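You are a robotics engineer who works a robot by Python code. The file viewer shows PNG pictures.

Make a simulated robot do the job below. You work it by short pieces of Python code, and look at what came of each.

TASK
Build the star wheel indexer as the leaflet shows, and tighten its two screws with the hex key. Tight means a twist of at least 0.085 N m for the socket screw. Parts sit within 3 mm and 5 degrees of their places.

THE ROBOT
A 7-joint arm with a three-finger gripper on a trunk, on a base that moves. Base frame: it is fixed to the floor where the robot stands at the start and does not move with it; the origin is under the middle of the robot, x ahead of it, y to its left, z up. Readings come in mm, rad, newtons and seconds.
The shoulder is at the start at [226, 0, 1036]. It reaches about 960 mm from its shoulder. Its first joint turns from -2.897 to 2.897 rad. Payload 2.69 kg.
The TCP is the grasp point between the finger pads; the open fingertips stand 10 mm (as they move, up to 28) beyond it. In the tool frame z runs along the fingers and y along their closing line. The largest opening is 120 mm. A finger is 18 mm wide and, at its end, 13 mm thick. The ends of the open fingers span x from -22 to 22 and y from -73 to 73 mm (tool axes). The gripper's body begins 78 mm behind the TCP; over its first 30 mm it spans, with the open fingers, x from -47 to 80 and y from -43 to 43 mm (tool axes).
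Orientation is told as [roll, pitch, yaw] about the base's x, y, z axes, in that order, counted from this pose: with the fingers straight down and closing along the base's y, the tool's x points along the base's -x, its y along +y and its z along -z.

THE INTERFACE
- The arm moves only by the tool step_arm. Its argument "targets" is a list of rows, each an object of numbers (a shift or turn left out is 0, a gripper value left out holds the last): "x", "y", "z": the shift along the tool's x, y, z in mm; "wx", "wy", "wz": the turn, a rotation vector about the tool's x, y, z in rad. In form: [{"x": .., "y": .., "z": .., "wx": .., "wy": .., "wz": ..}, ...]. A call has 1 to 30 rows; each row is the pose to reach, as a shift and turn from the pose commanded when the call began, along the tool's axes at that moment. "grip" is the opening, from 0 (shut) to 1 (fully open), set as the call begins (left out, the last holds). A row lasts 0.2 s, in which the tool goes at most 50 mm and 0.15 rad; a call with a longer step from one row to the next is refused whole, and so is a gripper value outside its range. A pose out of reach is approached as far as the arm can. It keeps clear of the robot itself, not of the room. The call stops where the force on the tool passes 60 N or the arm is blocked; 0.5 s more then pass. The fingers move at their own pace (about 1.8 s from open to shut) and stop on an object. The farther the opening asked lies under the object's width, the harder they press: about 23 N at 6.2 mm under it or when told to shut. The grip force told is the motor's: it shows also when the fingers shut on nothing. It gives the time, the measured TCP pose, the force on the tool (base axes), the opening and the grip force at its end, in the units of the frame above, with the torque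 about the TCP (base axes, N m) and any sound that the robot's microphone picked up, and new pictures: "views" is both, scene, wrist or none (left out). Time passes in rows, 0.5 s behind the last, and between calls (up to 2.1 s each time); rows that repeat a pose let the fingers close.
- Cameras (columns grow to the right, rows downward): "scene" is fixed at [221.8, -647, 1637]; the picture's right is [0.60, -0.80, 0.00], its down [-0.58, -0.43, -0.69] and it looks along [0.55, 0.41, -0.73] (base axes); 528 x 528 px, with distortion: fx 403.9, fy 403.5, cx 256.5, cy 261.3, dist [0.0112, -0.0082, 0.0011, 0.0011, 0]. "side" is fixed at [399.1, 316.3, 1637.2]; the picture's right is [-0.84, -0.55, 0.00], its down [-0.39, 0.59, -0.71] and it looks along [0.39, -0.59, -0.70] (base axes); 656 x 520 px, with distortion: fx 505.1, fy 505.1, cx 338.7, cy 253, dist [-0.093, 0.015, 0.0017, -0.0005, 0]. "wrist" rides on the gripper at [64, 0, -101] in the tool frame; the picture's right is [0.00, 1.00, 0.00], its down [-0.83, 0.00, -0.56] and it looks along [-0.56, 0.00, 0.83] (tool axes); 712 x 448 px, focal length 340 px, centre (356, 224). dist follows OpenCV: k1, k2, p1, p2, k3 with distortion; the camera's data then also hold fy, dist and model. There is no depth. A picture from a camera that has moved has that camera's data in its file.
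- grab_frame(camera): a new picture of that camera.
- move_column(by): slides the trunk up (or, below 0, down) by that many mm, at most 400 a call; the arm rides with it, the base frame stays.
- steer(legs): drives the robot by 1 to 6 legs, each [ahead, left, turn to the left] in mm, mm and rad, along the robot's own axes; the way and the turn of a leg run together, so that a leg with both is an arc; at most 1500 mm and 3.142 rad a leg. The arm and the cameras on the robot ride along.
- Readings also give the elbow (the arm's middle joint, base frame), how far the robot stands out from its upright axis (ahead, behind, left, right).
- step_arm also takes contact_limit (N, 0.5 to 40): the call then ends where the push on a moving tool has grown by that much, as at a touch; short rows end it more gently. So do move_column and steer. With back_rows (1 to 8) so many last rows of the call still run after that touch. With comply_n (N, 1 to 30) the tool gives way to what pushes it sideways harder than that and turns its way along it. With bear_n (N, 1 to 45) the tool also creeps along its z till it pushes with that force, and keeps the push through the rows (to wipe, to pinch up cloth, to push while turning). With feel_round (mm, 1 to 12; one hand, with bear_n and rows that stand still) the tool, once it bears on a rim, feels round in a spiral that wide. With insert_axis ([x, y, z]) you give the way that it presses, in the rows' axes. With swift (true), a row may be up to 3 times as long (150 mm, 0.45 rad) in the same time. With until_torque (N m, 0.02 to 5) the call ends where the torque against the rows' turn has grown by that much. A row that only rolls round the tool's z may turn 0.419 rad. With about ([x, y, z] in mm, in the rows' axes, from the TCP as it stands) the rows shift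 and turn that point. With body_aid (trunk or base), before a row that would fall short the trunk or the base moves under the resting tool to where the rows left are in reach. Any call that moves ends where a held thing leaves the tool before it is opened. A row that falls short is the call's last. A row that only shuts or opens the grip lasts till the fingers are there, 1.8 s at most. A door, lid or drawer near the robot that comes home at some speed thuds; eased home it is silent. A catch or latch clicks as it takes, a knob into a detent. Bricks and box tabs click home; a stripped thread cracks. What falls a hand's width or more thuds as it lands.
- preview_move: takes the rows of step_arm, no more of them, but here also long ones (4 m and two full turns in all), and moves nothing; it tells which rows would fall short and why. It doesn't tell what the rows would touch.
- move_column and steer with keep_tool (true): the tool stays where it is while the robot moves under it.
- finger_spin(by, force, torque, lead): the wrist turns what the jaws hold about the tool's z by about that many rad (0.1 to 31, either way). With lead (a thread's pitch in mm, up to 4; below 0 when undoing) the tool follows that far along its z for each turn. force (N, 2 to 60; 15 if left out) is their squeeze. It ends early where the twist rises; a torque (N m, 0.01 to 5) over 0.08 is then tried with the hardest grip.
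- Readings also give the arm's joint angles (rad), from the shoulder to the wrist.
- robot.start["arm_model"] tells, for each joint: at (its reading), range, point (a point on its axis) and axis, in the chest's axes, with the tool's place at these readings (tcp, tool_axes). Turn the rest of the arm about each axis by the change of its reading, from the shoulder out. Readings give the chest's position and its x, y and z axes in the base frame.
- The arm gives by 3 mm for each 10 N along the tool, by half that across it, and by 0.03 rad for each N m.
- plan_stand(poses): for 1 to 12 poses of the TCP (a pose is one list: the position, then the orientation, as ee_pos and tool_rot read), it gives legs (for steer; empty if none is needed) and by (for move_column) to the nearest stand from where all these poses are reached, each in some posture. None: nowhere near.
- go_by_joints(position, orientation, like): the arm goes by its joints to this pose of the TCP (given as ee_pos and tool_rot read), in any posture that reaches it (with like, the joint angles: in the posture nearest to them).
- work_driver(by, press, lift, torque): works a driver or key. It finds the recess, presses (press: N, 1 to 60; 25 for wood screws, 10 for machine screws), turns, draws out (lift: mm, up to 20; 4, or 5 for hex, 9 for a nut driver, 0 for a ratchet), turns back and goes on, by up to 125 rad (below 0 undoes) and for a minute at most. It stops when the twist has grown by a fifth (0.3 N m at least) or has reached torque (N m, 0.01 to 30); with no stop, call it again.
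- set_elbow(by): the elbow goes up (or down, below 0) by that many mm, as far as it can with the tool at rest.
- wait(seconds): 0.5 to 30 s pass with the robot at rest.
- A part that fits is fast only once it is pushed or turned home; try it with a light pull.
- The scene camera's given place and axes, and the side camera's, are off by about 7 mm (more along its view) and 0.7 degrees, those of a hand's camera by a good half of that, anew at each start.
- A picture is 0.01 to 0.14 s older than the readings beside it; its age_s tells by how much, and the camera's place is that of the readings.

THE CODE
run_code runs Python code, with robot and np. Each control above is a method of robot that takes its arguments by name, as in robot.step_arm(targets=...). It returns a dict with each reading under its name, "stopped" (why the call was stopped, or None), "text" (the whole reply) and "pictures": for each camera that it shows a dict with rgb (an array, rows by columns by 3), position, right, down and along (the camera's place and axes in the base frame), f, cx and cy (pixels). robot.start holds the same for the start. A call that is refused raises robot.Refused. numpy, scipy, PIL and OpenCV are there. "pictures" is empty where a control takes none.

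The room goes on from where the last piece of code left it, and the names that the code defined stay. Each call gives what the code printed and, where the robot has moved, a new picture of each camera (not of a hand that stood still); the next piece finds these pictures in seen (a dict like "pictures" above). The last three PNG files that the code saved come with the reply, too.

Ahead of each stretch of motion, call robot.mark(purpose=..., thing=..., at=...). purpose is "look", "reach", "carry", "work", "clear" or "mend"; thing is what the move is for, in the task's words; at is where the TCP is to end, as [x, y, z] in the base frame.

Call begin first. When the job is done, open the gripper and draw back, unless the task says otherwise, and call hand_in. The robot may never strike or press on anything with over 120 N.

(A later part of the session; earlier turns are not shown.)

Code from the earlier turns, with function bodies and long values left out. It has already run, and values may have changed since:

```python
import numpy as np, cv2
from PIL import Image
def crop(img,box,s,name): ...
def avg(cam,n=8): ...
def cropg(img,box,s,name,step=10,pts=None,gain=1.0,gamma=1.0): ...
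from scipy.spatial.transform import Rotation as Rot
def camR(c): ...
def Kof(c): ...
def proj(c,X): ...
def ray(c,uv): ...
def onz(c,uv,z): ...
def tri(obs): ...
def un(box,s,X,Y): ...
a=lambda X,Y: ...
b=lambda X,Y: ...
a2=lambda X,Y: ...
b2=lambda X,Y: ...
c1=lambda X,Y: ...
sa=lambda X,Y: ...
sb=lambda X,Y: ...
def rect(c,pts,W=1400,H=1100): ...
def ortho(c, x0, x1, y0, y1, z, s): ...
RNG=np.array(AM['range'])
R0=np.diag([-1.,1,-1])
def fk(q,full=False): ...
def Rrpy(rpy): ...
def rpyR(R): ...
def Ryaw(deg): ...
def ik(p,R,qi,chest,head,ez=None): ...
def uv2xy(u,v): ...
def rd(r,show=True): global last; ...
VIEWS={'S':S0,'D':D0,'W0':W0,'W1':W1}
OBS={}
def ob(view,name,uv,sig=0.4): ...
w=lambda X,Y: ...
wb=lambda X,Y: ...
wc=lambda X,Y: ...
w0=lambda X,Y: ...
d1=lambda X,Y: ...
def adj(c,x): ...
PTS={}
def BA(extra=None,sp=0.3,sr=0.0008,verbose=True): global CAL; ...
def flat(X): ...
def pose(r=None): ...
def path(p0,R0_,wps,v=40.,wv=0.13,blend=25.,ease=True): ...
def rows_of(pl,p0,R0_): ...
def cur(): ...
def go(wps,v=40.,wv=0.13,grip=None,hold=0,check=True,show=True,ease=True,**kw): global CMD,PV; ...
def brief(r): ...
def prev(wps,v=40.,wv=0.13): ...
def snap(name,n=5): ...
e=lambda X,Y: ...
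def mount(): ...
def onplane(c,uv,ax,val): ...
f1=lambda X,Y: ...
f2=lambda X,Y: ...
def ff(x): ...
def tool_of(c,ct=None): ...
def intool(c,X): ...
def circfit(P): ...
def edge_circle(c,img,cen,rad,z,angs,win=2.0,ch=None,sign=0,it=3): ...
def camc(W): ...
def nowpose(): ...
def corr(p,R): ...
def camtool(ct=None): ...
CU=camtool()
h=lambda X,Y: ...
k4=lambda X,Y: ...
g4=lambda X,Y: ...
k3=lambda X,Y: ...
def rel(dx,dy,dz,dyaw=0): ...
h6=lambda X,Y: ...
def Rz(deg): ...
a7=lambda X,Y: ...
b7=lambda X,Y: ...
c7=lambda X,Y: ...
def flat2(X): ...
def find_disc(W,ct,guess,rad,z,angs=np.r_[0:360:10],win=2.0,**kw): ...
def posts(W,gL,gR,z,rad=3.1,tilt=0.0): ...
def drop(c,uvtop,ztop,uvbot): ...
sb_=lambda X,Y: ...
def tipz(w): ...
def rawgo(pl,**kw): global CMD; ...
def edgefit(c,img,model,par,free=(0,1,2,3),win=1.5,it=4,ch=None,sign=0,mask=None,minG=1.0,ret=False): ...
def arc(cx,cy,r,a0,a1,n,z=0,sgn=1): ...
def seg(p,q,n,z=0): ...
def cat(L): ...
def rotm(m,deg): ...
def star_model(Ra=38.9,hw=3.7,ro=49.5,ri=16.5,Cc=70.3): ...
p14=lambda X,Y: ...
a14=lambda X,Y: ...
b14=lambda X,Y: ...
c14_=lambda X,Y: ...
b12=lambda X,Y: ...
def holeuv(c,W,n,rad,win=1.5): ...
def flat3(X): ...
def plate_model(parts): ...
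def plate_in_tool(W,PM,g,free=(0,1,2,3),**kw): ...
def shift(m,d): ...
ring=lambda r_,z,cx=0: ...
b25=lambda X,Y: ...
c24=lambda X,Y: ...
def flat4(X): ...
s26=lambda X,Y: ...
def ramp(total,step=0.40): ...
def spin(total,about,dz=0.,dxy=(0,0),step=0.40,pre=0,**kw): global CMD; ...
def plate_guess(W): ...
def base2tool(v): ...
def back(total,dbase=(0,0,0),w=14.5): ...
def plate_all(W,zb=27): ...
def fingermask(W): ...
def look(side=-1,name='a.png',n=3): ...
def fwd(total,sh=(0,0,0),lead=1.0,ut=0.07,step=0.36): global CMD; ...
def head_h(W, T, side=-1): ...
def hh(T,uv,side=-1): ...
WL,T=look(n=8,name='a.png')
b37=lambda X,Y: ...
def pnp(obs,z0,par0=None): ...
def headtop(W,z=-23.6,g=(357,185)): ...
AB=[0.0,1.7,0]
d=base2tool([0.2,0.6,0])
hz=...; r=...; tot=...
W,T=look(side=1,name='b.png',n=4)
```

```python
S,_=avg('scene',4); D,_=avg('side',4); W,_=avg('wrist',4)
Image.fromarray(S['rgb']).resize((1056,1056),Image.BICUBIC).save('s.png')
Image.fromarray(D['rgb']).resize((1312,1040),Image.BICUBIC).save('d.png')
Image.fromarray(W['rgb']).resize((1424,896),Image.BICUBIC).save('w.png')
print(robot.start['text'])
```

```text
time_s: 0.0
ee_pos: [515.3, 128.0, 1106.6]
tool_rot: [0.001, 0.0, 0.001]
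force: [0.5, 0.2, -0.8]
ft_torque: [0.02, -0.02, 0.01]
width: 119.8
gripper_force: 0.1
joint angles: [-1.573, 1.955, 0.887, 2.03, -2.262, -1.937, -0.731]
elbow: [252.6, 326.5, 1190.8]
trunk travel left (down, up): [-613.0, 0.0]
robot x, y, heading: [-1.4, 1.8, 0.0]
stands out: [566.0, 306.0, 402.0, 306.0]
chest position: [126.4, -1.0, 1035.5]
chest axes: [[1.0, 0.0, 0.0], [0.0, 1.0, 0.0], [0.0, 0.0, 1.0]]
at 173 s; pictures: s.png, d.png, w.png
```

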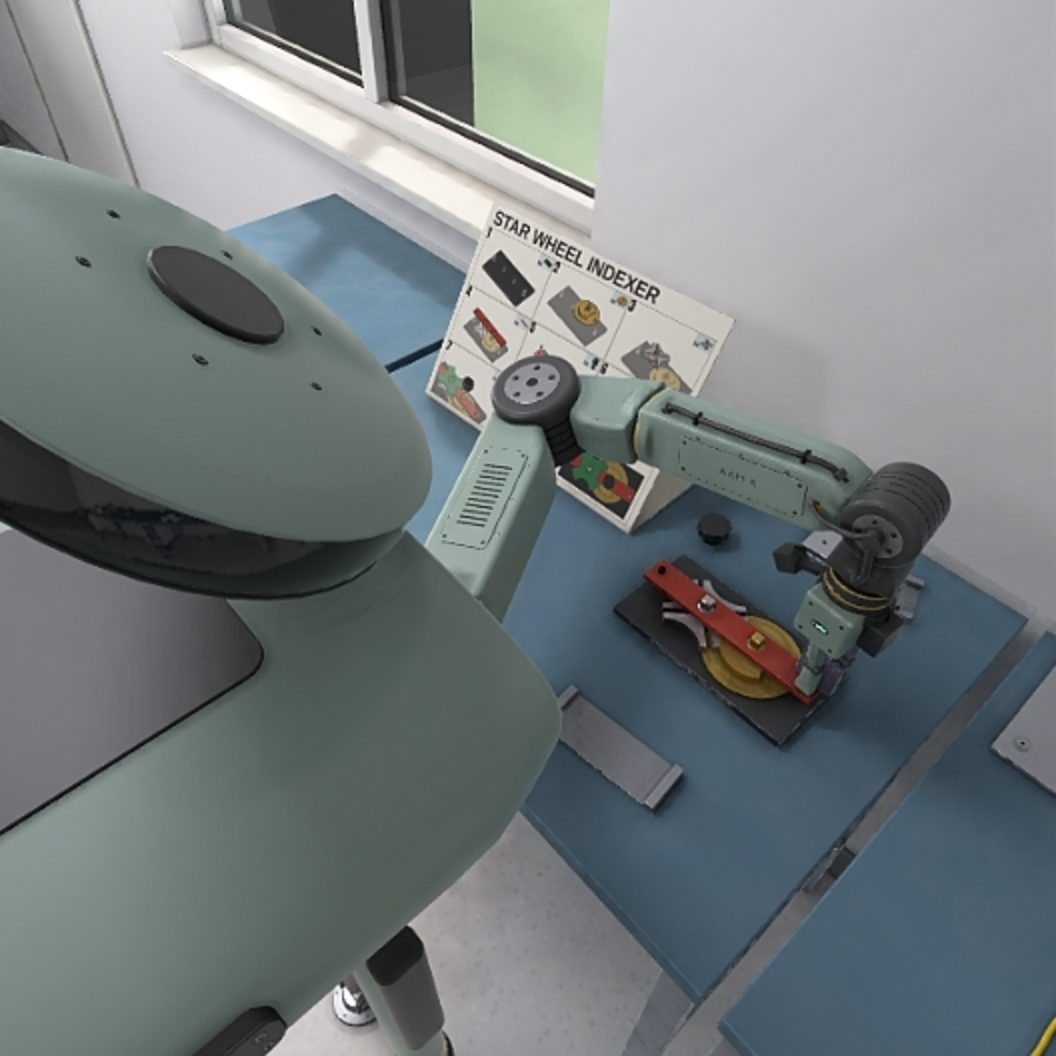

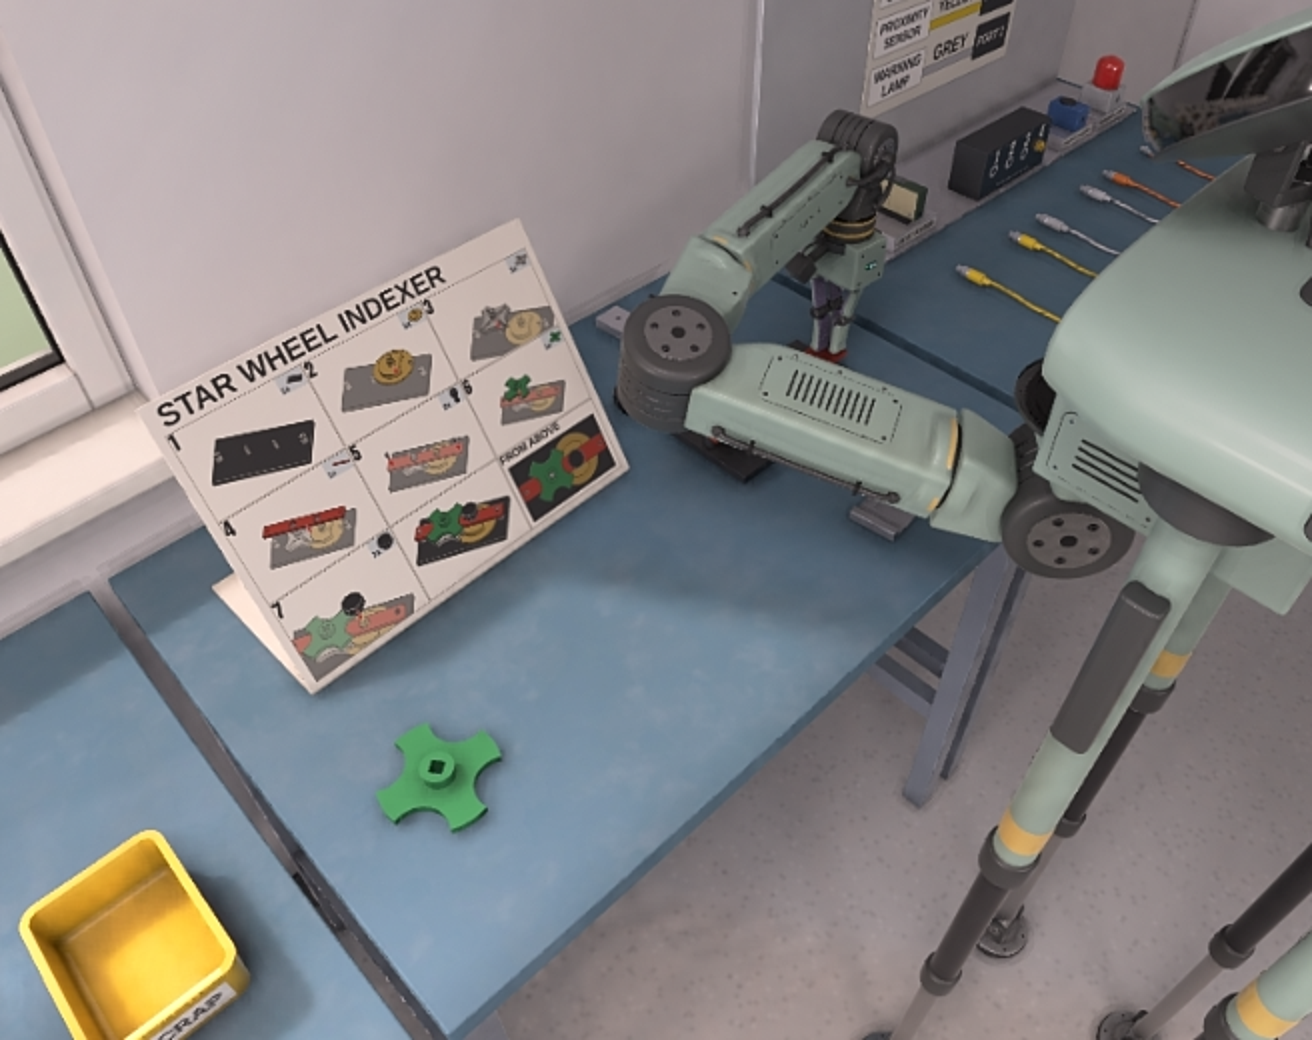

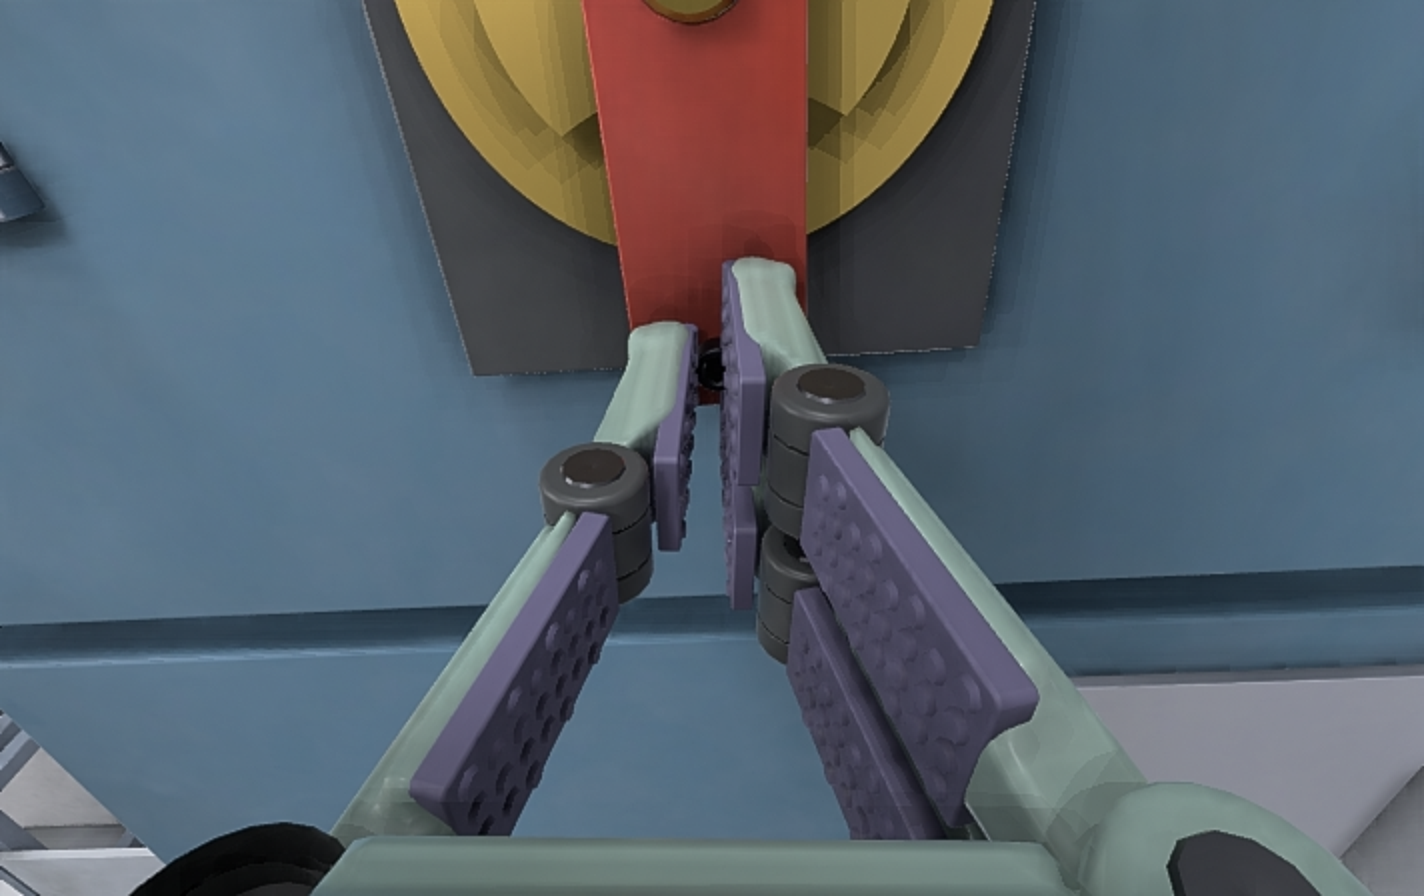

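```python
robot.mark(purpose='work',thing='right screw',at=[794.5,-631.6,919.1])
r=spin(-0.3,AB,step=0.2)
p,R=cur()
robot.mark(purpose='clear',thing='right screw',at=[float(p[0]),float(p[1]),float(p[2]+14)])
pl=[(p,R),(p,R)]+path(p,R,[(p+[0,0,14],R)],v=8)
r=rawgo(pl,grip=24/120)
WR,TR=look(side=1,n=10)
VIEWS['WR']=WR; WR['ee']=(np.array(last['ee_pos']),np.array(last['tool_rot']))
```

```text
t 174.1 pos [794.5, -632.1, 919.1] rpy [ -0.23   0.   -89.04] F [-1.5, 1.9, 0.5] T [0.02, 0.01, 0.0] w 5.3 gf 22.1 stop None
   q [-0.618, 1.766, 1.34, 2.019, -1.855, -1.689, -0.101] elbow [791.5, -272.6, 1100.7] chest [357.2, -360.4, 1025.3]
   | joints allow a turn about the tool's z of: [3.142, -2.967]
t 176.0 pos [795.6, -632.6, 932.5] rpy [ -0.34   0.11 -89.04] F [-0.2, -0.1, -0.3] T [0.02, 0.02, -0.01] w 24.0 gf 0.1 stop None
   q [-0.614, 1.78, 1.314, 2.004, -1.876, -1.71, -0.096] elbow [790.9, -277.5, 1105.5] chest [357.4, -360.5, 1025.3]
   | joints allow a turn about the tool's z of: [3.142, -2.967]
plate [-102.72   26.06  -72.27  -13.35    0.15   -0.67] 0.18 34 hole [ -0.78   1.72 -44.15]
at 176 s; pictures: scene, wrist, side, a.png
```

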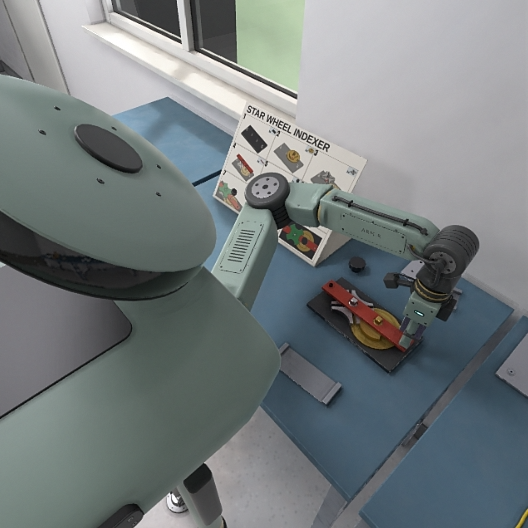

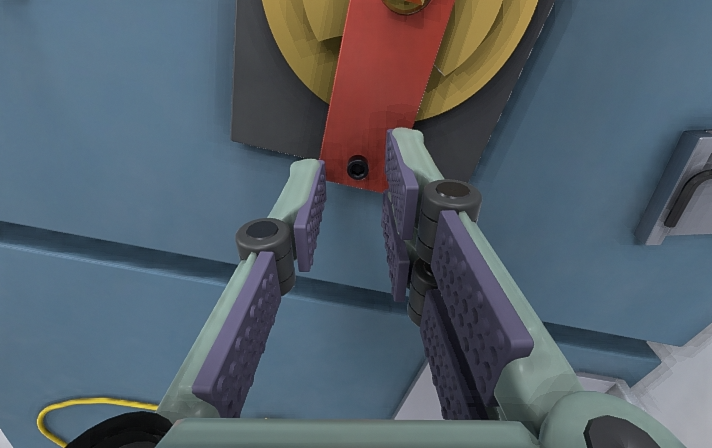

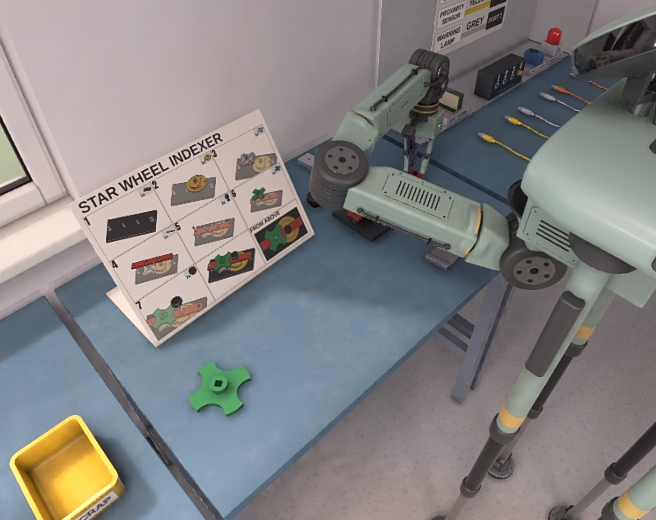

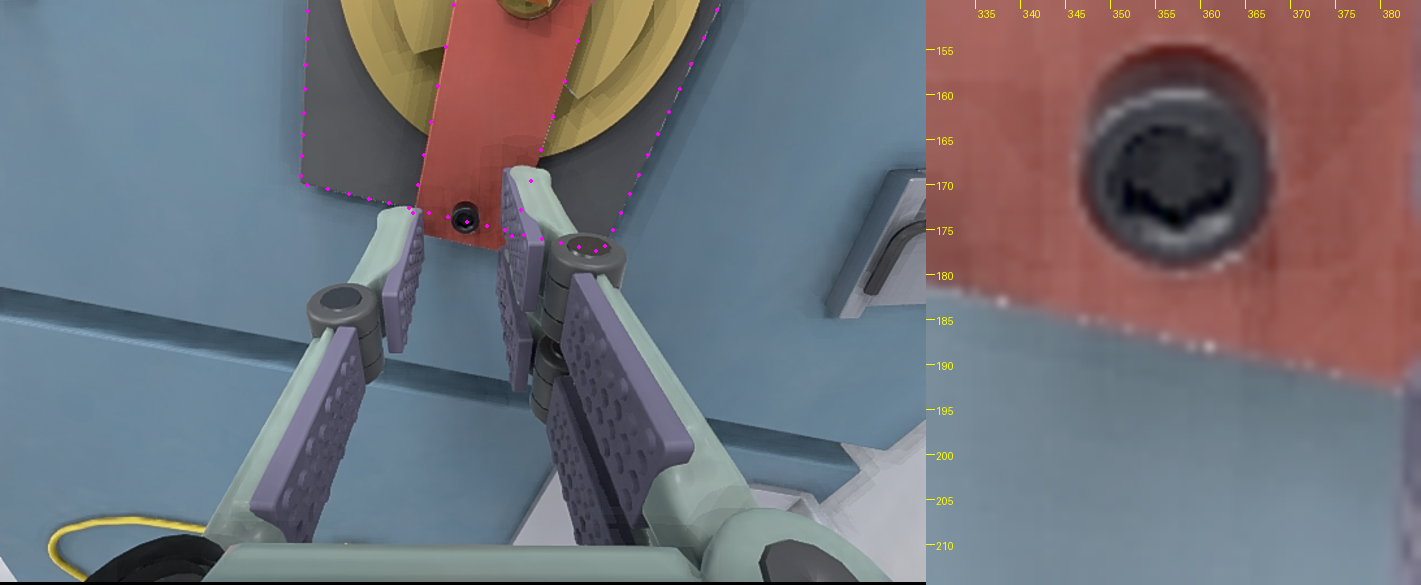

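```python
def headimg(W,side,h=33):
    par,T,o=plate_all(W)
    import cv2
    g=np.linspace(-7,7,420); X,Y=np.meshgrid(g,-g)
    P=np.array([T((side*105.1+x,y,h)) for x,y in zip(X[::20,::20].ravel(),Y[::20,::20].ravel())])
    uv=np.array([proj(CU,p) for p in P]).reshape(-1,2)
    src=np.c_[np.meshgrid(np.arange(0,420,20),np.arange(0,420,20))[0].ravel(),np.meshgrid(np.arange(0,420,20),np.arange(0,420,20))[1].ravel()].astype(np.float32)
    H,_=cv2.findHomography(src,uv.astype(np.float32))
    im=cv2.warpPerspective(W['f32'],H,(420,420),flags=cv2.INTER_CUBIC|cv2.WARP_INVERSE_MAP)
    return np.clip(255*(np.clip(im,0,255)/110)**0.8,0,255).astype(np.uint8)
a=headimg(WL,-1); b=headimg(WR,1)
Image.fromarray(np.concatenate([a,b],1)).save('a.png')
```

```text
at 176 s; pictures: a.png
```

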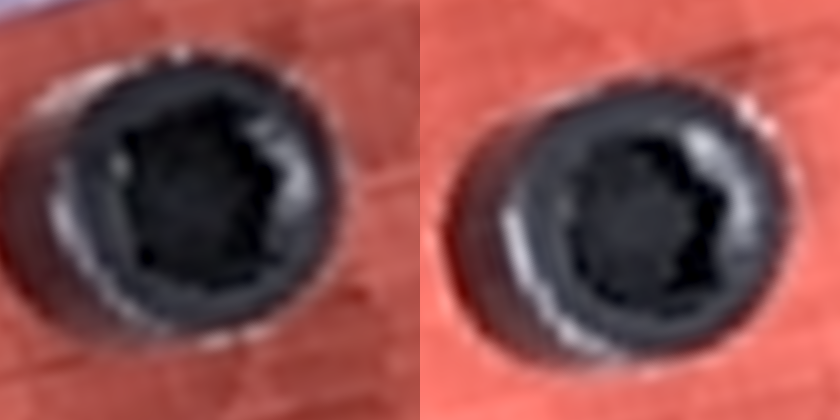

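```python
def Ry(d): return Rot.from_euler('y',np.radians(d)).as_matrix()
def Rpick(yaw,lam): return Rz(yaw)@Ry(-lam)@R0
def Rwork(az,lam): return Rz(az+180)@Ry(90)@Ry(-lam)@R0
print(RNG.round(2))
chest=np.array(last['chest position']); head=last['robot x, y, heading'][2]; qn=np.array(last['joint angles'])
lam=15
kd=np.array([np.cos(np.radians(7)),np.sin(np.radians(7)),0])
Rp=Rpick(7,lam); tipc=np.array([1011.8,-644.5,858.7]); Pp=tipc-29*Rp[:,2]
KT=np.array([1073.7,-636.9,863.5]); tipT=Rp.T@(KT-Pp); print('pick',Pp.round(1),'tip in tool',tipT.round(1))
q,e,el=ik(Pp,Rp,qn,chest,head,1100); print('pick q',q.round(2),round(e,2),el.round(0))
print(Rwork(-90,15).round(2))
SL=np.array([842.4,-427.7,891.3]); SR=np.array([797.5,-633.3,891.3])
for nm,S_,azs in (('L',SL,range(-40,-131,-10)),('R',SR,range(-70,-171,-10))):
  for ez in (1050,1150,1250):
    qi=q.copy()
    for az in list(azs)[::-1]:
        R=Rwork(az,lam); P=S_-R@tipT
        qq,e,el=ik(P,R,qi,chest,head,ez); qi=qq
        print(nm,ez,az,P.round(0),qq.round(2),round(e,1),el.round(0))
```

```text
[[-2.86  2.86]
 [-1.15  2.16]
 [-2.57  2.57]
 [ 0.03  2.57]
 [-2.86  2.86]
 [-2.01  2.01]
 [-3.    3.  ]]
pick [1004.4 -645.4  886.7] tip in tool [-61.5  -0.   40.5]
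pick q [-0.49  1.78  1.56  1.54 -1.52 -1.54 -1.39] 0.0 [ 804. -320. 1100.]
[[-0.   -1.   -0.  ]
 [-0.26  0.   -0.97]
 [ 0.97  0.   -0.26]]
L 1050 -130 [ 857. -410.  961.] [-1.24  1.56  1.56  1.53 -2.86 -1.76 -1.53] 0.0 [ 672.  -92. 1021.]
L 1050 -120 [ 854. -408.  961.] [-1.36  1.55  1.56  1.65 -2.86 -1.59 -1.58] 0.0 [ 635.  -68. 1019.]
L 1050 -110 [ 850. -406.  961.] [-1.48  1.56  1.57  1.77 -2.86 -1.42 -1.62] 0.0 [ 596.  -49. 1020.]
L 1050 -100 [ 846. -405.  961.] [-1.6   1.57  1.58  1.9  -2.86 -1.24 -1.66] 0.0 [ 555.  -34. 1024.]
L 1050 -90 [ 842. -404.  961.] [-1.72  1.59  1.59  2.04 -2.86 -1.05 -1.69] 0.0 [ 514.  -25. 1031.]
L 1050 -80 [ 838. -405.  961.] [-1.83  1.62  1.61  2.17 -2.86 -0.85 -1.73] 0.0 [ 475.  -21. 1042.]
L 1050 -70 [ 834. -406.  961.] [-1.93  1.64  1.61  2.31 -2.84 -0.65 -1.79] 0.0 [ 439.  -21. 1050.]
L 1050 -60 [ 831. -408.  961.] [-2.01  1.65  1.61  2.44 -2.71 -0.44 -1.95] 0.0 [ 409.  -24. 1051.]
L 1050 -50 [ 827. -410.  961.] [-2.06  1.77  1.64  2.57 -2.86 -0.18 -1.86] 2.3 [ 392.  -32. 1095.]
L 1050 -40 [ 825. -413.  961.] [-2.04  1.81  1.65  2.57 -2.86 -0.05 -1.92] 36.3 [ 402.  -34. 1110.]
L 1150 -130 [ 857. -410.  961.] [-1.24  1.56  1.56  1.53 -2.86 -1.76 -1.53] 0.0 [ 672.  -92. 1021.]
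L 1150 -120 [ 854. -408.  961.] [-1.36  1.55  1.56  1.65 -2.86 -1.59 -1.58] 0.0 [ 635.  -68. 1019.]
L 1150 -110 [ 850. -406.  961.] [-1.48  1.56  1.57  1.77 -2.86 -1.42 -1.62] 0.0 [ 596.  -49. 1020.]
L 1150 -100 [ 846. -405.  961.] [-1.6   1.57  1.58  1.9  -2.86 -1.24 -1.66] 0.0 [ 555.  -34. 1024.]
L 1150 -90 [ 842. -404.  961.] [-1.72  1.59  1.59  2.04 -2.86 -1.05 -1.69] 0.0 [ 514.  -25. 1031.]
L 1150 -80 [ 838. -405.  961.] [-1.83  1.62  1.61  2.17 -2.86 -0.85 -1.73] 0.0 [ 475.  -21. 1042.]
L 1150 -70 [ 834. -406.  961.] [-1.93  1.66  1.62  2.31 -2.86 -0.64 -1.77] 0.0 [ 440.  -22. 1055.]
L 1150 -60 [ 831. -408.  961.] [-2.01  1.71  1.63  2.44 -2.86 -0.41 -1.81] 0.0 [ 410.  -26. 1073.]
L 1150 -50 [ 827. -410.  961.] [-2.06  1.77  1.64  2.57 -2.86 -0.18 -1.86] 2.3 [ 392.  -32. 1095.]
L 1150 -40 [ 825. -413.  961.] [-2.04  1.81  1.65  2.57 -2.86 -0.05 -1.92] 36.3 [ 402.  -34. 1110.]
L 1250 -130 [ 857. -410.  961.] [-1.24  1.56  1.56  1.53 -2.86 -1.76 -1.53] 0.0 [ 672.  -92. 1021.]
L 1250 -120 [ 854. -408.  961.] [-1.36  1.55  1.56  1.65 -2.86 -1.59 -1.58] 0.0 [ 635.  -68. 1019.]
L 1250 -110 [ 850. -406.  961.] [-1.48  1.56  1.57  1.77 -2.86 -1.42 -1.62] 0.0 [ 596.  -49. 1020.]
L 1250 -100 [ 846. -405.  961.] [-1.6   1.57  1.58  1.9  -2.86 -1.24 -1.66] 0.0 [ 555.  -34. 1024.]
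L 1250 -90 [ 842. -404.  961.] [-1.72  1.59  1.59  2.04 -2.86 -1.05 -1.69] 0.0 [ 514.  -25. 1031.]
L 1250 -80 [ 838. -405.  961.] [-1.83  1.62  1.61  2.17 -2.86 -0.85 -1.73] 0.0 [ 475.  -21. 1042.]
L 1250 -70 [ 834. -406.  961.] [-1.93  1.66  1.62  2.31 -2.86 -0.64 -1.77] 0.0 [ 440.  -22. 1055.]
L 1250 -60 [ 831. -408.  961.] [-2.01  1.71  1.63  2.44 -2.86 -0.41 -1.81] 0.0 [ 410.  -26. 1073.]
L 1250 -50 [ 827. -410.  961.] [-2.06  1.77  1.64  2.57 -2.86 -0.18 -1.86] 2.3 [ 392.  -32. 1095.]
L 1250 -40 [ 825. -413.  961.] [-2.04  1.81  1.65  2.57 -2.86 -0.05 -1.92] 36.3 [ 402.  -34. 1110.]
R 1050 -170 [ 820. -629.  961.] [-0.5   1.58  1.59  1.25 -2.86 -1.98 -1.43] 0.0 [ 810. -314. 1028.]
R 1050 -160 [ 819. -625.  961.] [-0.62  1.56  1.57  1.37 -2.86 -1.82 -1.5 ] 0.0 [ 800. -271. 1022.]
R 1050 -150 [ 818. -622.  961.] [-0.75  1.55  1.56  1.51 -2.86 -1.64 -1.56] 0.0 [ 783. -230. 1020.]
R 1050 -140 [ 815. -618.  961.] [-0.87  1.56  1.56  1.64 -2.86 -1.46 -1.61] 0.0 [ 762. -191. 1020.]
R 1050 -130 [ 812. -616.  961.] [-0.99  1.57  1.58  1.78 -2.86 -1.27 -1.65] 0.0 [ 737. -155. 1023.]
R 1050 -120 [ 809. -613.  961.] [-1.1   1.59  1.59  1.93 -2.86 -1.07 -1.69] 0.0 [ 709. -124. 1030.]
R 1050 -110 [ 805. -611.  961.] [-1.21  1.62  1.61  2.07 -2.86 -0.86 -1.73] 0.0 [ 680.  -99. 1040.]
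R 1050 -100 [ 802. -610.  961.] [-1.31  1.64  1.62  2.21 -2.84 -0.64 -1.79] 0.0 [ 652.  -79. 1050.]
R 1050 -90 [ 797. -610.  961.] [-1.38  1.65  1.61  2.35 -2.71 -0.43 -1.96] 0.0 [ 628.  -65. 1051.]
R 1050 -80 [ 793. -610.  961.] [-1.44  1.66  1.61  2.49 -2.26 -0.22 -2.45] 0.0 [ 610.  -56. 1055.]
R 1050 -70 [ 790. -611.  961.] [-1.39  2.11  1.76  2.57 -1.9   0.28 -3.  ] 12.1 [ 608. -107. 1204.]
R 1150 -170 [ 820. -629.  961.] [-0.5   1.58  1.59  1.25 -2.86 -1.98 -1.43] 0.0 [ 810. -314. 1028.]
R 1150 -160 [ 819. -625.  961.] [-0.62  1.56  1.57  1.37 -2.86 -1.82 -1.5 ] 0.0 [ 800. -271. 1022.]
R 1150 -150 [ 818. -622.  961.] [-0.75  1.55  1.56  1.51 -2.86 -1.64 -1.56] 0.0 [ 783. -230. 1020.]
R 1150 -140 [ 815. -618.  961.] [-0.87  1.56  1.56  1.64 -2.86 -1.46 -1.61] 0.0 [ 762. -191. 1020.]
R 1150 -130 [ 812. -616.  961.] [-0.99  1.57  1.58  1.78 -2.86 -1.27 -1.65] 0.0 [ 737. -155. 1023.]
R 1150 -120 [ 809. -613.  961.] [-1.1   1.59  1.59  1.93 -2.86 -1.07 -1.69] 0.0 [ 709. -124. 1030.]
R 1150 -110 [ 805. -611.  961.] [-1.21  1.62  1.61  2.07 -2.86 -0.86 -1.73] 0.0 [ 680.  -99. 1040.]
R 1150 -100 [ 802. -610.  961.] [-1.3   1.66  1.62  2.21 -2.86 -0.64 -1.77] 0.0 [ 652.  -80. 1054.]
R 1150 -90 [ 797. -610.  961.] [-1.38  1.71  1.64  2.35 -2.86 -0.4  -1.82] 0.0 [ 628.  -67. 1072.]
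R 1150 -80 [ 793. -610.  961.] [-1.43  1.78  1.65  2.48 -2.86 -0.15 -1.88] 0.0 [ 611.  -63. 1097.]
R 1150 -70 [ 790. -611.  961.] [-1.43  1.86  1.67  2.57 -2.86  0.08 -1.96] 12.1 [ 610.  -70. 1124.]
R 1250 -170 [ 820. -629.  961.] [-0.5   1.58  1.59  1.25 -2.86 -1.98 -1.43] 0.0 [ 810. -314. 1028.]
R 1250 -160 [ 819. -625.  961.] [-0.62  1.56  1.57  1.37 -2.86 -1.82 -1.5 ] 0.0 [ 800. -271. 1022.]
R 1250 -150 [ 818. -622.  961.] [-0.75  1.55  1.56  1.51 -2.86 -1.64 -1.56] 0.0 [ 783. -230. 1020.]
R 1250 -140 [ 815. -618.  961.] [-0.87  1.56  1.56  1.64 -2.86 -1.46 -1.61] 0.0 [ 762. -191. 1020.]
R 1250 -130 [ 812. -616.  961.] [-0.99  1.57  1.58  1.78 -2.86 -1.27 -1.65] 0.0 [ 737. -155. 1023.]
R 1250 -120 [ 809. -613.  961.] [-1.1   1.59  1.59  1.93 -2.86 -1.07 -1.69] 0.0 [ 709. -124. 1030.]
R 1250 -110 [ 805. -611.  961.] [-1.21  1.62  1.61  2.07 -2.86 -0.86 -1.73] 0.0 [ 680.  -99. 1040.]
R 1250 -100 [ 802. -610.  961.] [-1.3   1.66  1.62  2.21 -2.86 -0.64 -1.77] 0.0 [ 652.  -80. 1054.]
R 1250 -90 [ 797. -610.  961.] [-1.38  1.71  1.64  2.35 -2.86 -0.4  -1.82] 0.0 [ 628.  -67. 1072.]
R 1250 -80 [ 793. -610.  961.] [-1.43  1.78  1.65  2.48 -2.86 -0.15 -1.88] 0.0 [ 611.  -63. 1097.]
R 1250 -70 [ 790. -611.  961.] [-1.43  1.86  1.67  2.57 -2.86  0.08 -1.96] 12.1 [ 610.  -70. 1124.]
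at 176 s; pictures: none, as the robot has not moved
```

```python
lam=16
Rp=Rpick(7,lam); tipc=np.array([1011.8,-644.5,859.2]); Pp=tipc-29*Rp[:,2]
pre=Pp-32*Rp[:,2]
robot.mark(purpose='reach',thing='hex key',at=[float(a) for a in Pp])
p,R=cur()
r=go([(np.array([850,-637,948.]),Rpick(-60,4)),(np.array([960,-647,945.]),Rpick(-3,14)),(pre,Rp)],v=38,wv=0.13,grip=20/120,hold=1)
W=snap('W40',8)
cropg(W['rgb'],(236,40,476,280),4.5,'a.png',step=10,gamma=0.8)
```

```text
t 179.6 pos [995.9, -645.4, 917.1] rpy [ -0.17 -16.04   6.99] F [-0.4, 0.2, -0.3] T [-0.01, 0.0, -0.02] w 19.9 gf 0.0 stop None
   q [-0.497, 1.883, 1.581, 1.562, -1.609, -1.513, -1.405] elbow [794.2, -318.2, 1134.8] chest [357.4, -360.6, 1024.8]
   | joints allow a turn about the tool's z of: [4.363, -1.571]
W40 cam in tool [  63.52   -1.98 -101.4 ] [ 4.9e-03  1.0e+00 -3.0e-04]
at 180 s; pictures: scene, wrist, side, a.png
```

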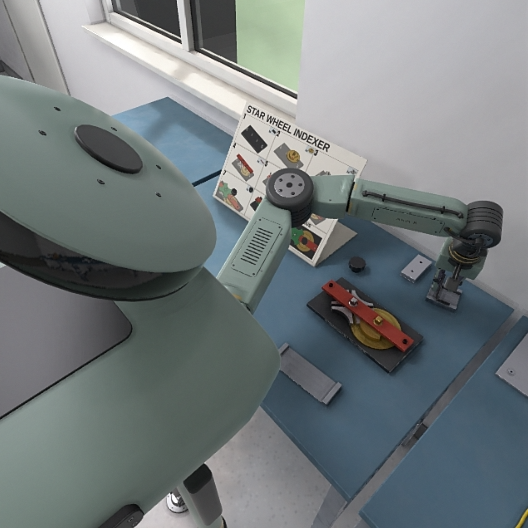

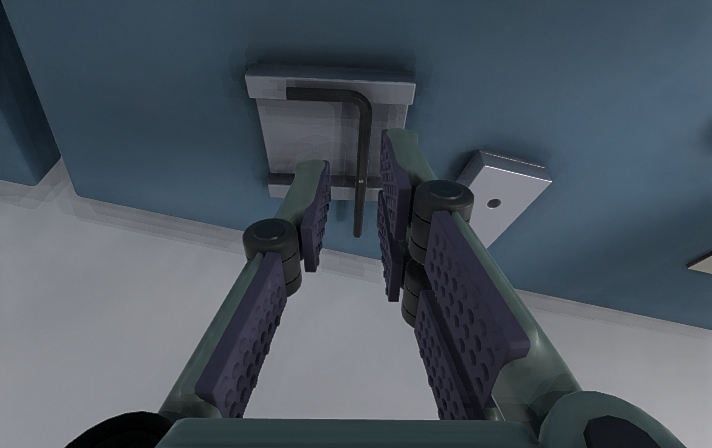

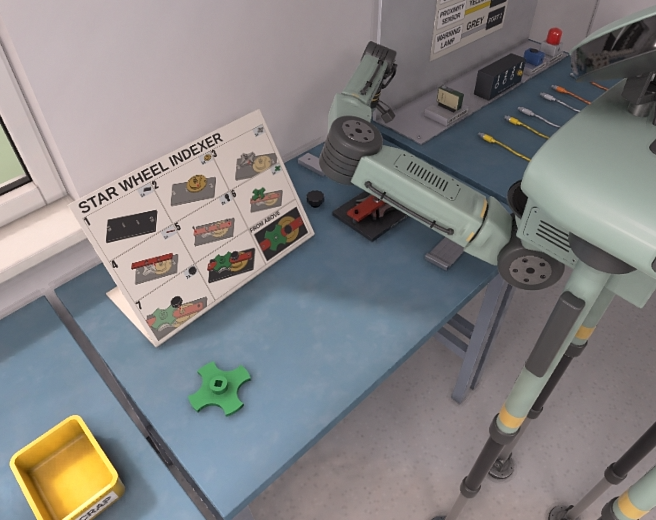

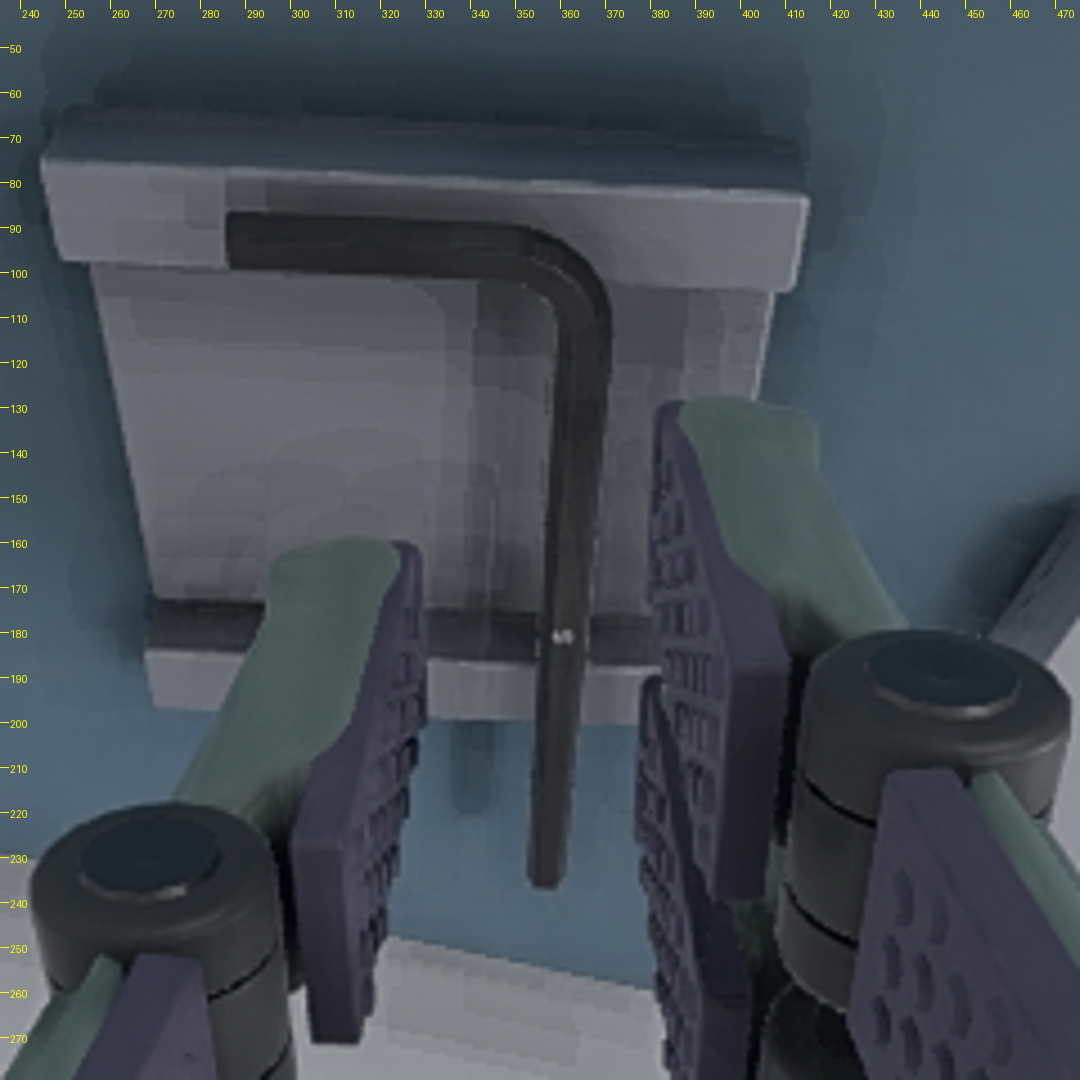

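```python
W=VIEWS['W40']; c=camc(W); pt,Rt=tool_of(c); print('tool from cam',pt.round(2),np.degrees(rpyR(Rt)).round(2))
box=(236,40,476,280); U=lambda X,Y: un(box,4.5,X,Y)
pix={'nearIn-y':(63,259),'nearIn+y':(795,289),'nearOut-y':(43,157),'nearOut+y':(809,197),'farIn-y':(145,650),'farOut-y':(155,706),'farInMid':(480,660),'farFloor':(480,608),'farFloor-y':(152,598)}
for k,v in pix.items():
    print(k,np.round(U(*v),1),onz(c,U(*v),852 if 'Floor' in k else 859.7).round(1))
for k in ['rk1','rk2','rk3','rk4','rk5','rk6','rk7','rk8']: print(k,np.round(PTS[k],1), proj(c,PTS[k]).round(1))
cropg(W['f32'],(275,75,385,245),6.5,'a.png',step=10,gain=3,gamma=1.0)
cropg(W['f32'],(345,205,370,245),24,'b.png',step=5,gain=3,gamma=1.0)
```

```text
tool from cam [ 996.65 -646.1   917.89] [ -0.21 -15.87   6.93]
nearIn-y [249.5  97.1] [ 990.8 -692.9  859.7]
nearIn+y [412.2 103.7] [ 984.6 -622.7  859.7]
nearOut-y [245.1  74.4] [ 980.8 -693.6  859.7]
nearOut+y [415.3  83.3] [ 975.4 -623.8  859.7]
farIn-y [267.7 183.9] [1041.6 -688.7  859.7]
farOut-y [269.9 196.4] [1051.2 -688.1  859.7]
farInMid [342.2 186.2] [1037.7 -648.2  859.7]
farFloor [342.2 174.6] [1036.2 -648.7  852. ]
farFloor-y [269.3 172.4] [1040.1 -689.   852. ]
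rk1 [1044.1 -620.5  859.6] [[389.6 199. ]]
rk2 [1034.8 -621.3  859.6] [[391.6 187.1]]
rk3 [1041.  -690.5  859.7] [[264.3 182.8]]
rk4 [1050.  -690.   859.7] [[266.3 194.5]]
rk5 [ 974.5 -626.7  859.7] [[409.   80.3]]
rk6 [ 984.  -625.8  859.7] [[405.7 101.6]]
rk7 [ 981.5 -696.   859.6] [[239.3  75. ]]
rk8 [ 990.2 -695.1  859.7] [[244.1  95.1]]
at 180 s; pictures: a.png, b.png
```

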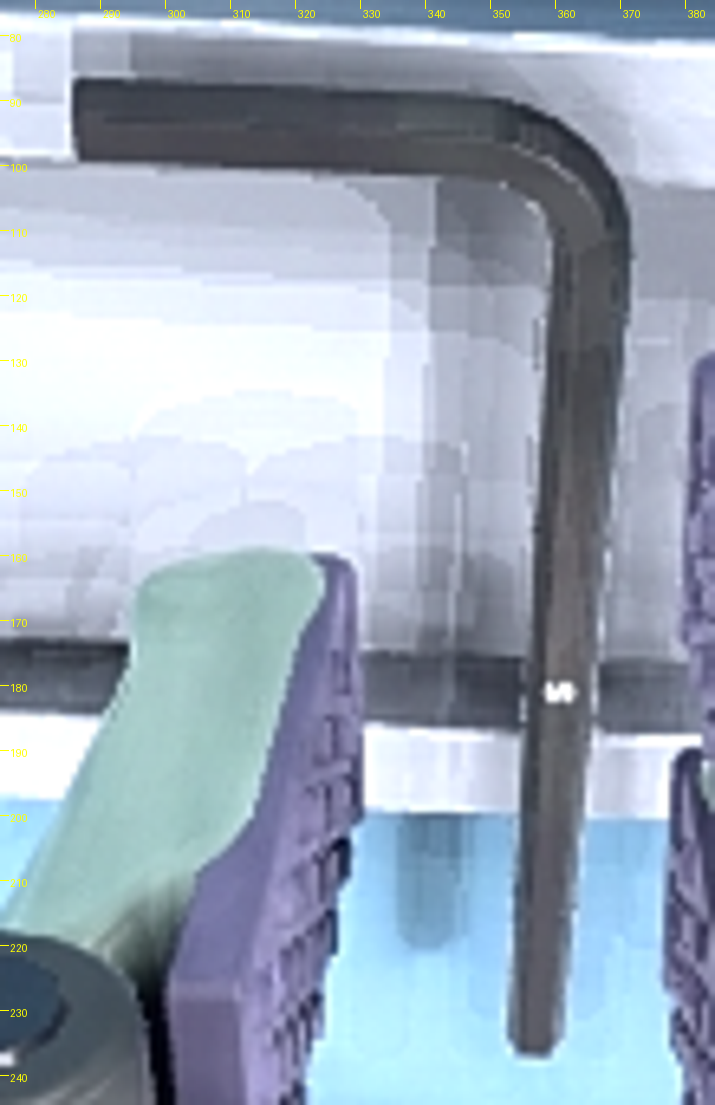

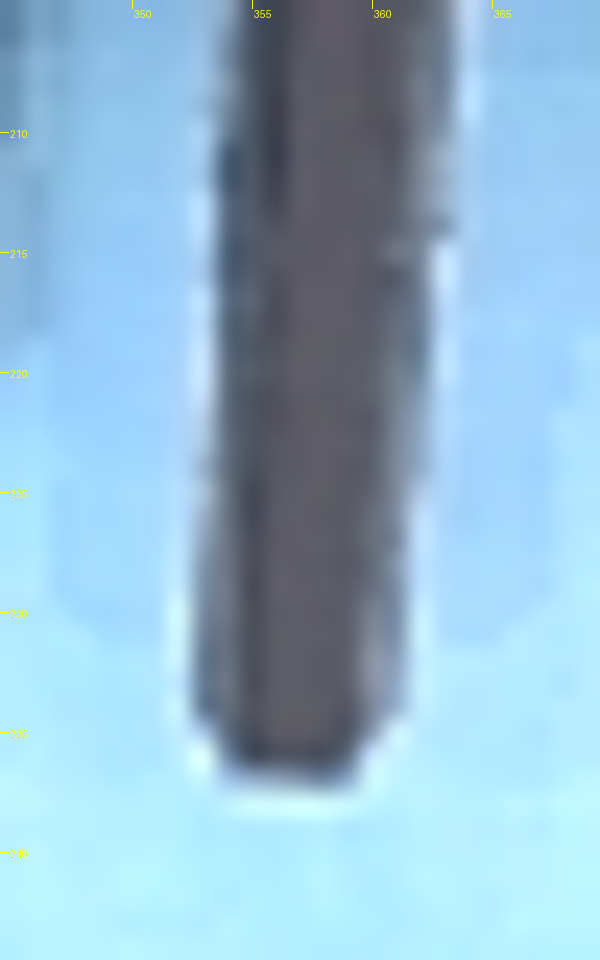

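```python
def edges_row(img,row,x0,x1,n=1):
    v=img[row-n:row+n+1,x0:x1].mean(0); v=v.sum(1) if v.ndim>1 else v
    g=np.gradient(v); xs=np.arange(x0,x1)
    def sub(i): 
        a,b,c_=abs(g[i-1]),abs(g[i]),abs(g[i+1]); return xs[i]+0.5*(a-c_)/(a-2*b+c_)
    return sub(np.argmin(g)),sub(np.argmax(g))
out=[]
for row in list(range(114,172,6))+[190,194]+list(range(204,234,5)):
    xm=int(round(np.interp(row,[110,236],[365.5,357])))
    l,r_=edges_row(W['f32'],row,xm-9,xm+10)
    A=onz(c,(l,row),862.3); B=onz(c,(r_,row),862.3); out.append(np.r_[(A+B)/2,np.linalg.norm(A-B)])
out=np.array(out); print(out.round(2))
k=np.polyfit(out[:,0],out[:,1],1); print('heading',np.degrees(np.arctan(k[0])))
print('tip top edge',onz(c,(356.8,237.0),864.8))
print('short arm edges',onz(c,(300,87.2),861.2),onz(c,(300,99.5),864.8),'end',onz(c,(286,96),864.8))
# triangulate with WR
cR=camc(WR); cropg(WR['f32'],(630,120,712,255),8,'a.png',step=10,gamma=0.8)
print([k for k in OBS if k[1].startswith(('rk','k'))])
```

```text
[[ 990.64 -642.34  862.3     5.31]
 [ 993.63 -642.13  862.3     5.53]
 [ 996.72 -641.88  862.3     5.34]
 [ 999.89 -641.56  862.3     5.44]
 [1003.2  -641.42  862.3     5.34]
 [1006.58 -641.06  862.3     5.4 ]
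 [1010.09 -640.84  862.3     5.31]
 [1013.74 -640.71  862.3     5.21]
 [1017.46 -640.22  862.3     5.22]
 [1021.34 -639.95  862.3     4.87]
 [1036.78 -638.49  862.3     5.52]
 [1039.84 -638.32  862.3     5.36]
 [1047.79 -637.68  862.3     4.83]
 [1051.96 -637.26  862.3     5.19]
 [1056.29 -637.    862.3     5.15]
 [1060.72 -636.44  862.3     5.11]
 [1065.35 -636.14  862.3     4.78]
 [1070.14 -635.78  862.3     5.07]]
heading 4.783978399105866
tip top edge [1074.95042631 -635.28329854  864.8       ]
short arm edges [ 982.59663742 -671.11944423  861.2       ] [ 986.04393195 -670.69932983  864.8       ] end [ 985.23417905 -676.44626032  864.8       ]
[('S', 'keyTip'), ('D', 'keyTip'), ('S', 'keyBend'), ('D', 'keyBend'), ('S', 'keyShort'), ('D', 'keyShort'), ('S', 'knob'), ('D', 'knob'), ('W1', 'knob'), ('W1', 'keyTip'), ('W1', 'keyShort'), ('W0', 'knob'), ('W4', 'knob'), ('W7', 'keyShort'), ('W14', 'keyShort'), ('W24', 'keyTip'), ('W24', 'rk1'), ('W24', 'rk2'), ('W24', 'rk3'), ('W24', 'rk4'), ('W24', 'rk5'), ('W7', 'rk1'), ('W7', 'rk2'), ('W7', 'rk3'), ('W7', 'rk4'), ('W7', 'rk5'), ('W7', 'rk6'), ('W7', 'rk7'), ('W7', 'rk8'), ('W14', 'rk3'), ('W14', 'rk4'), ('W14', 'rk5'), ('W14', 'rk6'), ('W25', 'rk7'), ('W25', 'rk8'), ('W25', 'keyShort')]
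at 180 s; pictures: a.png
```

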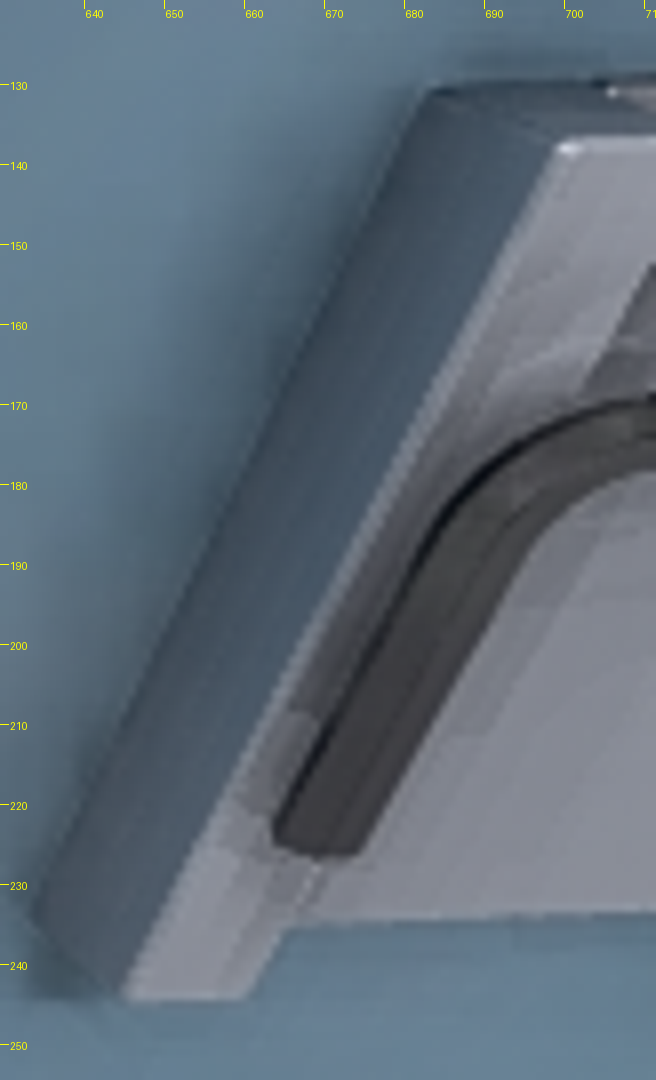

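```python
UR=lambda X,Y: un((630,120,712,255),8,X,Y)
pairs={'rk5':(U(809,197),UR(563,143)),'rk7':(U(43,157),UR(122,997)),'rk8':(U(63,259),UR(242,997)),'shortTop':((286.0,96.7),UR(337,853))}
for k,(a,b) in pairs.items(): print(k,tri([(c,np.array(a)),(cR,np.array(b))]))
# floor height: the floor's -y edge meets near rail (WR) and far rail (W40)
A=onz(c,U(63,259),859.7); B=onz(c,U(145,650),859.7)
for zf in (851,851.6,852,852.6,853,854):
    P1=onz(c,U(92,265),zf); P2=onz(c,U(152,598),zf); d=(B-A)/np.linalg.norm(B-A); n=np.array([-d[1],d[0],0])
    print(zf,((P1-A)@n).round(2),((P2-A)@n).round(2),((P2-B)@d).round(2))
```

```text
rk5 (array([ 974.0670983 , -624.55159848,  861.62443924]), [array([-0.5, -1. ]), array([ 1.1, -0.4])])
rk7 (array([ 979.90594821, -693.29205773,  861.23402239]), [array([-0.4, -0.4]), array([ 0.3, -0.1])])
rk8 (array([ 989.48845029, -692.81696133,  861.22025862]), [array([-0.9, -0.9]), array([ 0.9, -0.4])])
shortTop (array([ 984.89745222, -676.6372378 ,  865.35445908]), [array([-0.7, -0.8]), array([ 0.8, -0.3])])
851 0.04 -0.56 -0.64
851.6 0.22 -0.38 -1.18
852 0.34 -0.26 -1.53
852.6 0.52 -0.07 -2.07
853 0.65 0.05 -2.43
854 0.95 0.35 -3.32
at 180 s; pictures: none, as the robot has not moved
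```

```python
lam=10
Rg=Rpick(4.8,lam); Pg=np.array([1012.0,-640.7,857.4])-29.3*Rg[:,2]
p,R=cur()
dR=Rg@Rt.T; Pc=p+(Pg-pt); Rc=dR@R
print(Pg.round(1),Pc.round(1),np.degrees(rpyR(Rc)).round(2))
robot.mark(purpose='reach',thing='hex key',at=[float(a) for a in Pc])
r=go([(Pc+[-0.8,0,14],Rc),(Pc,Rc)],v=5,wv=0.05,contact_limit=4,hold=1)
W=snap('W41',8)
cropg(W['f32'],(246,60,466,320),4.2,'a.png',step=10,gain=1.8,gamma=0.9)
```

```text
[1006.9 -641.1  886.3] [1005.4 -641.6  886.2] [  0.22 -10.13   4.87]
t 181.9 pos [1006.0, -641.7, 886.7] rpy [  0.29 -10.08   5.16] F [-0.5, 0.6, -0.1] T [0.0, 0.04, 0.01] w 19.9 gf 0.0 stop None
   q [-0.478, 1.819, 1.606, 1.47, -1.651, -1.517, -1.293] elbow [804.3, -324.8, 1112.0] chest [357.5, -360.6, 1025.5]
   | joints allow a turn about the tool's z of: [4.189, -1.745]
W41 cam in tool [ 64.24  -1.65 -99.8 ] [4.9e-03 1.0e+00 7.0e-04]
at 182 s; pictures: scene, wrist, side, a.png
```

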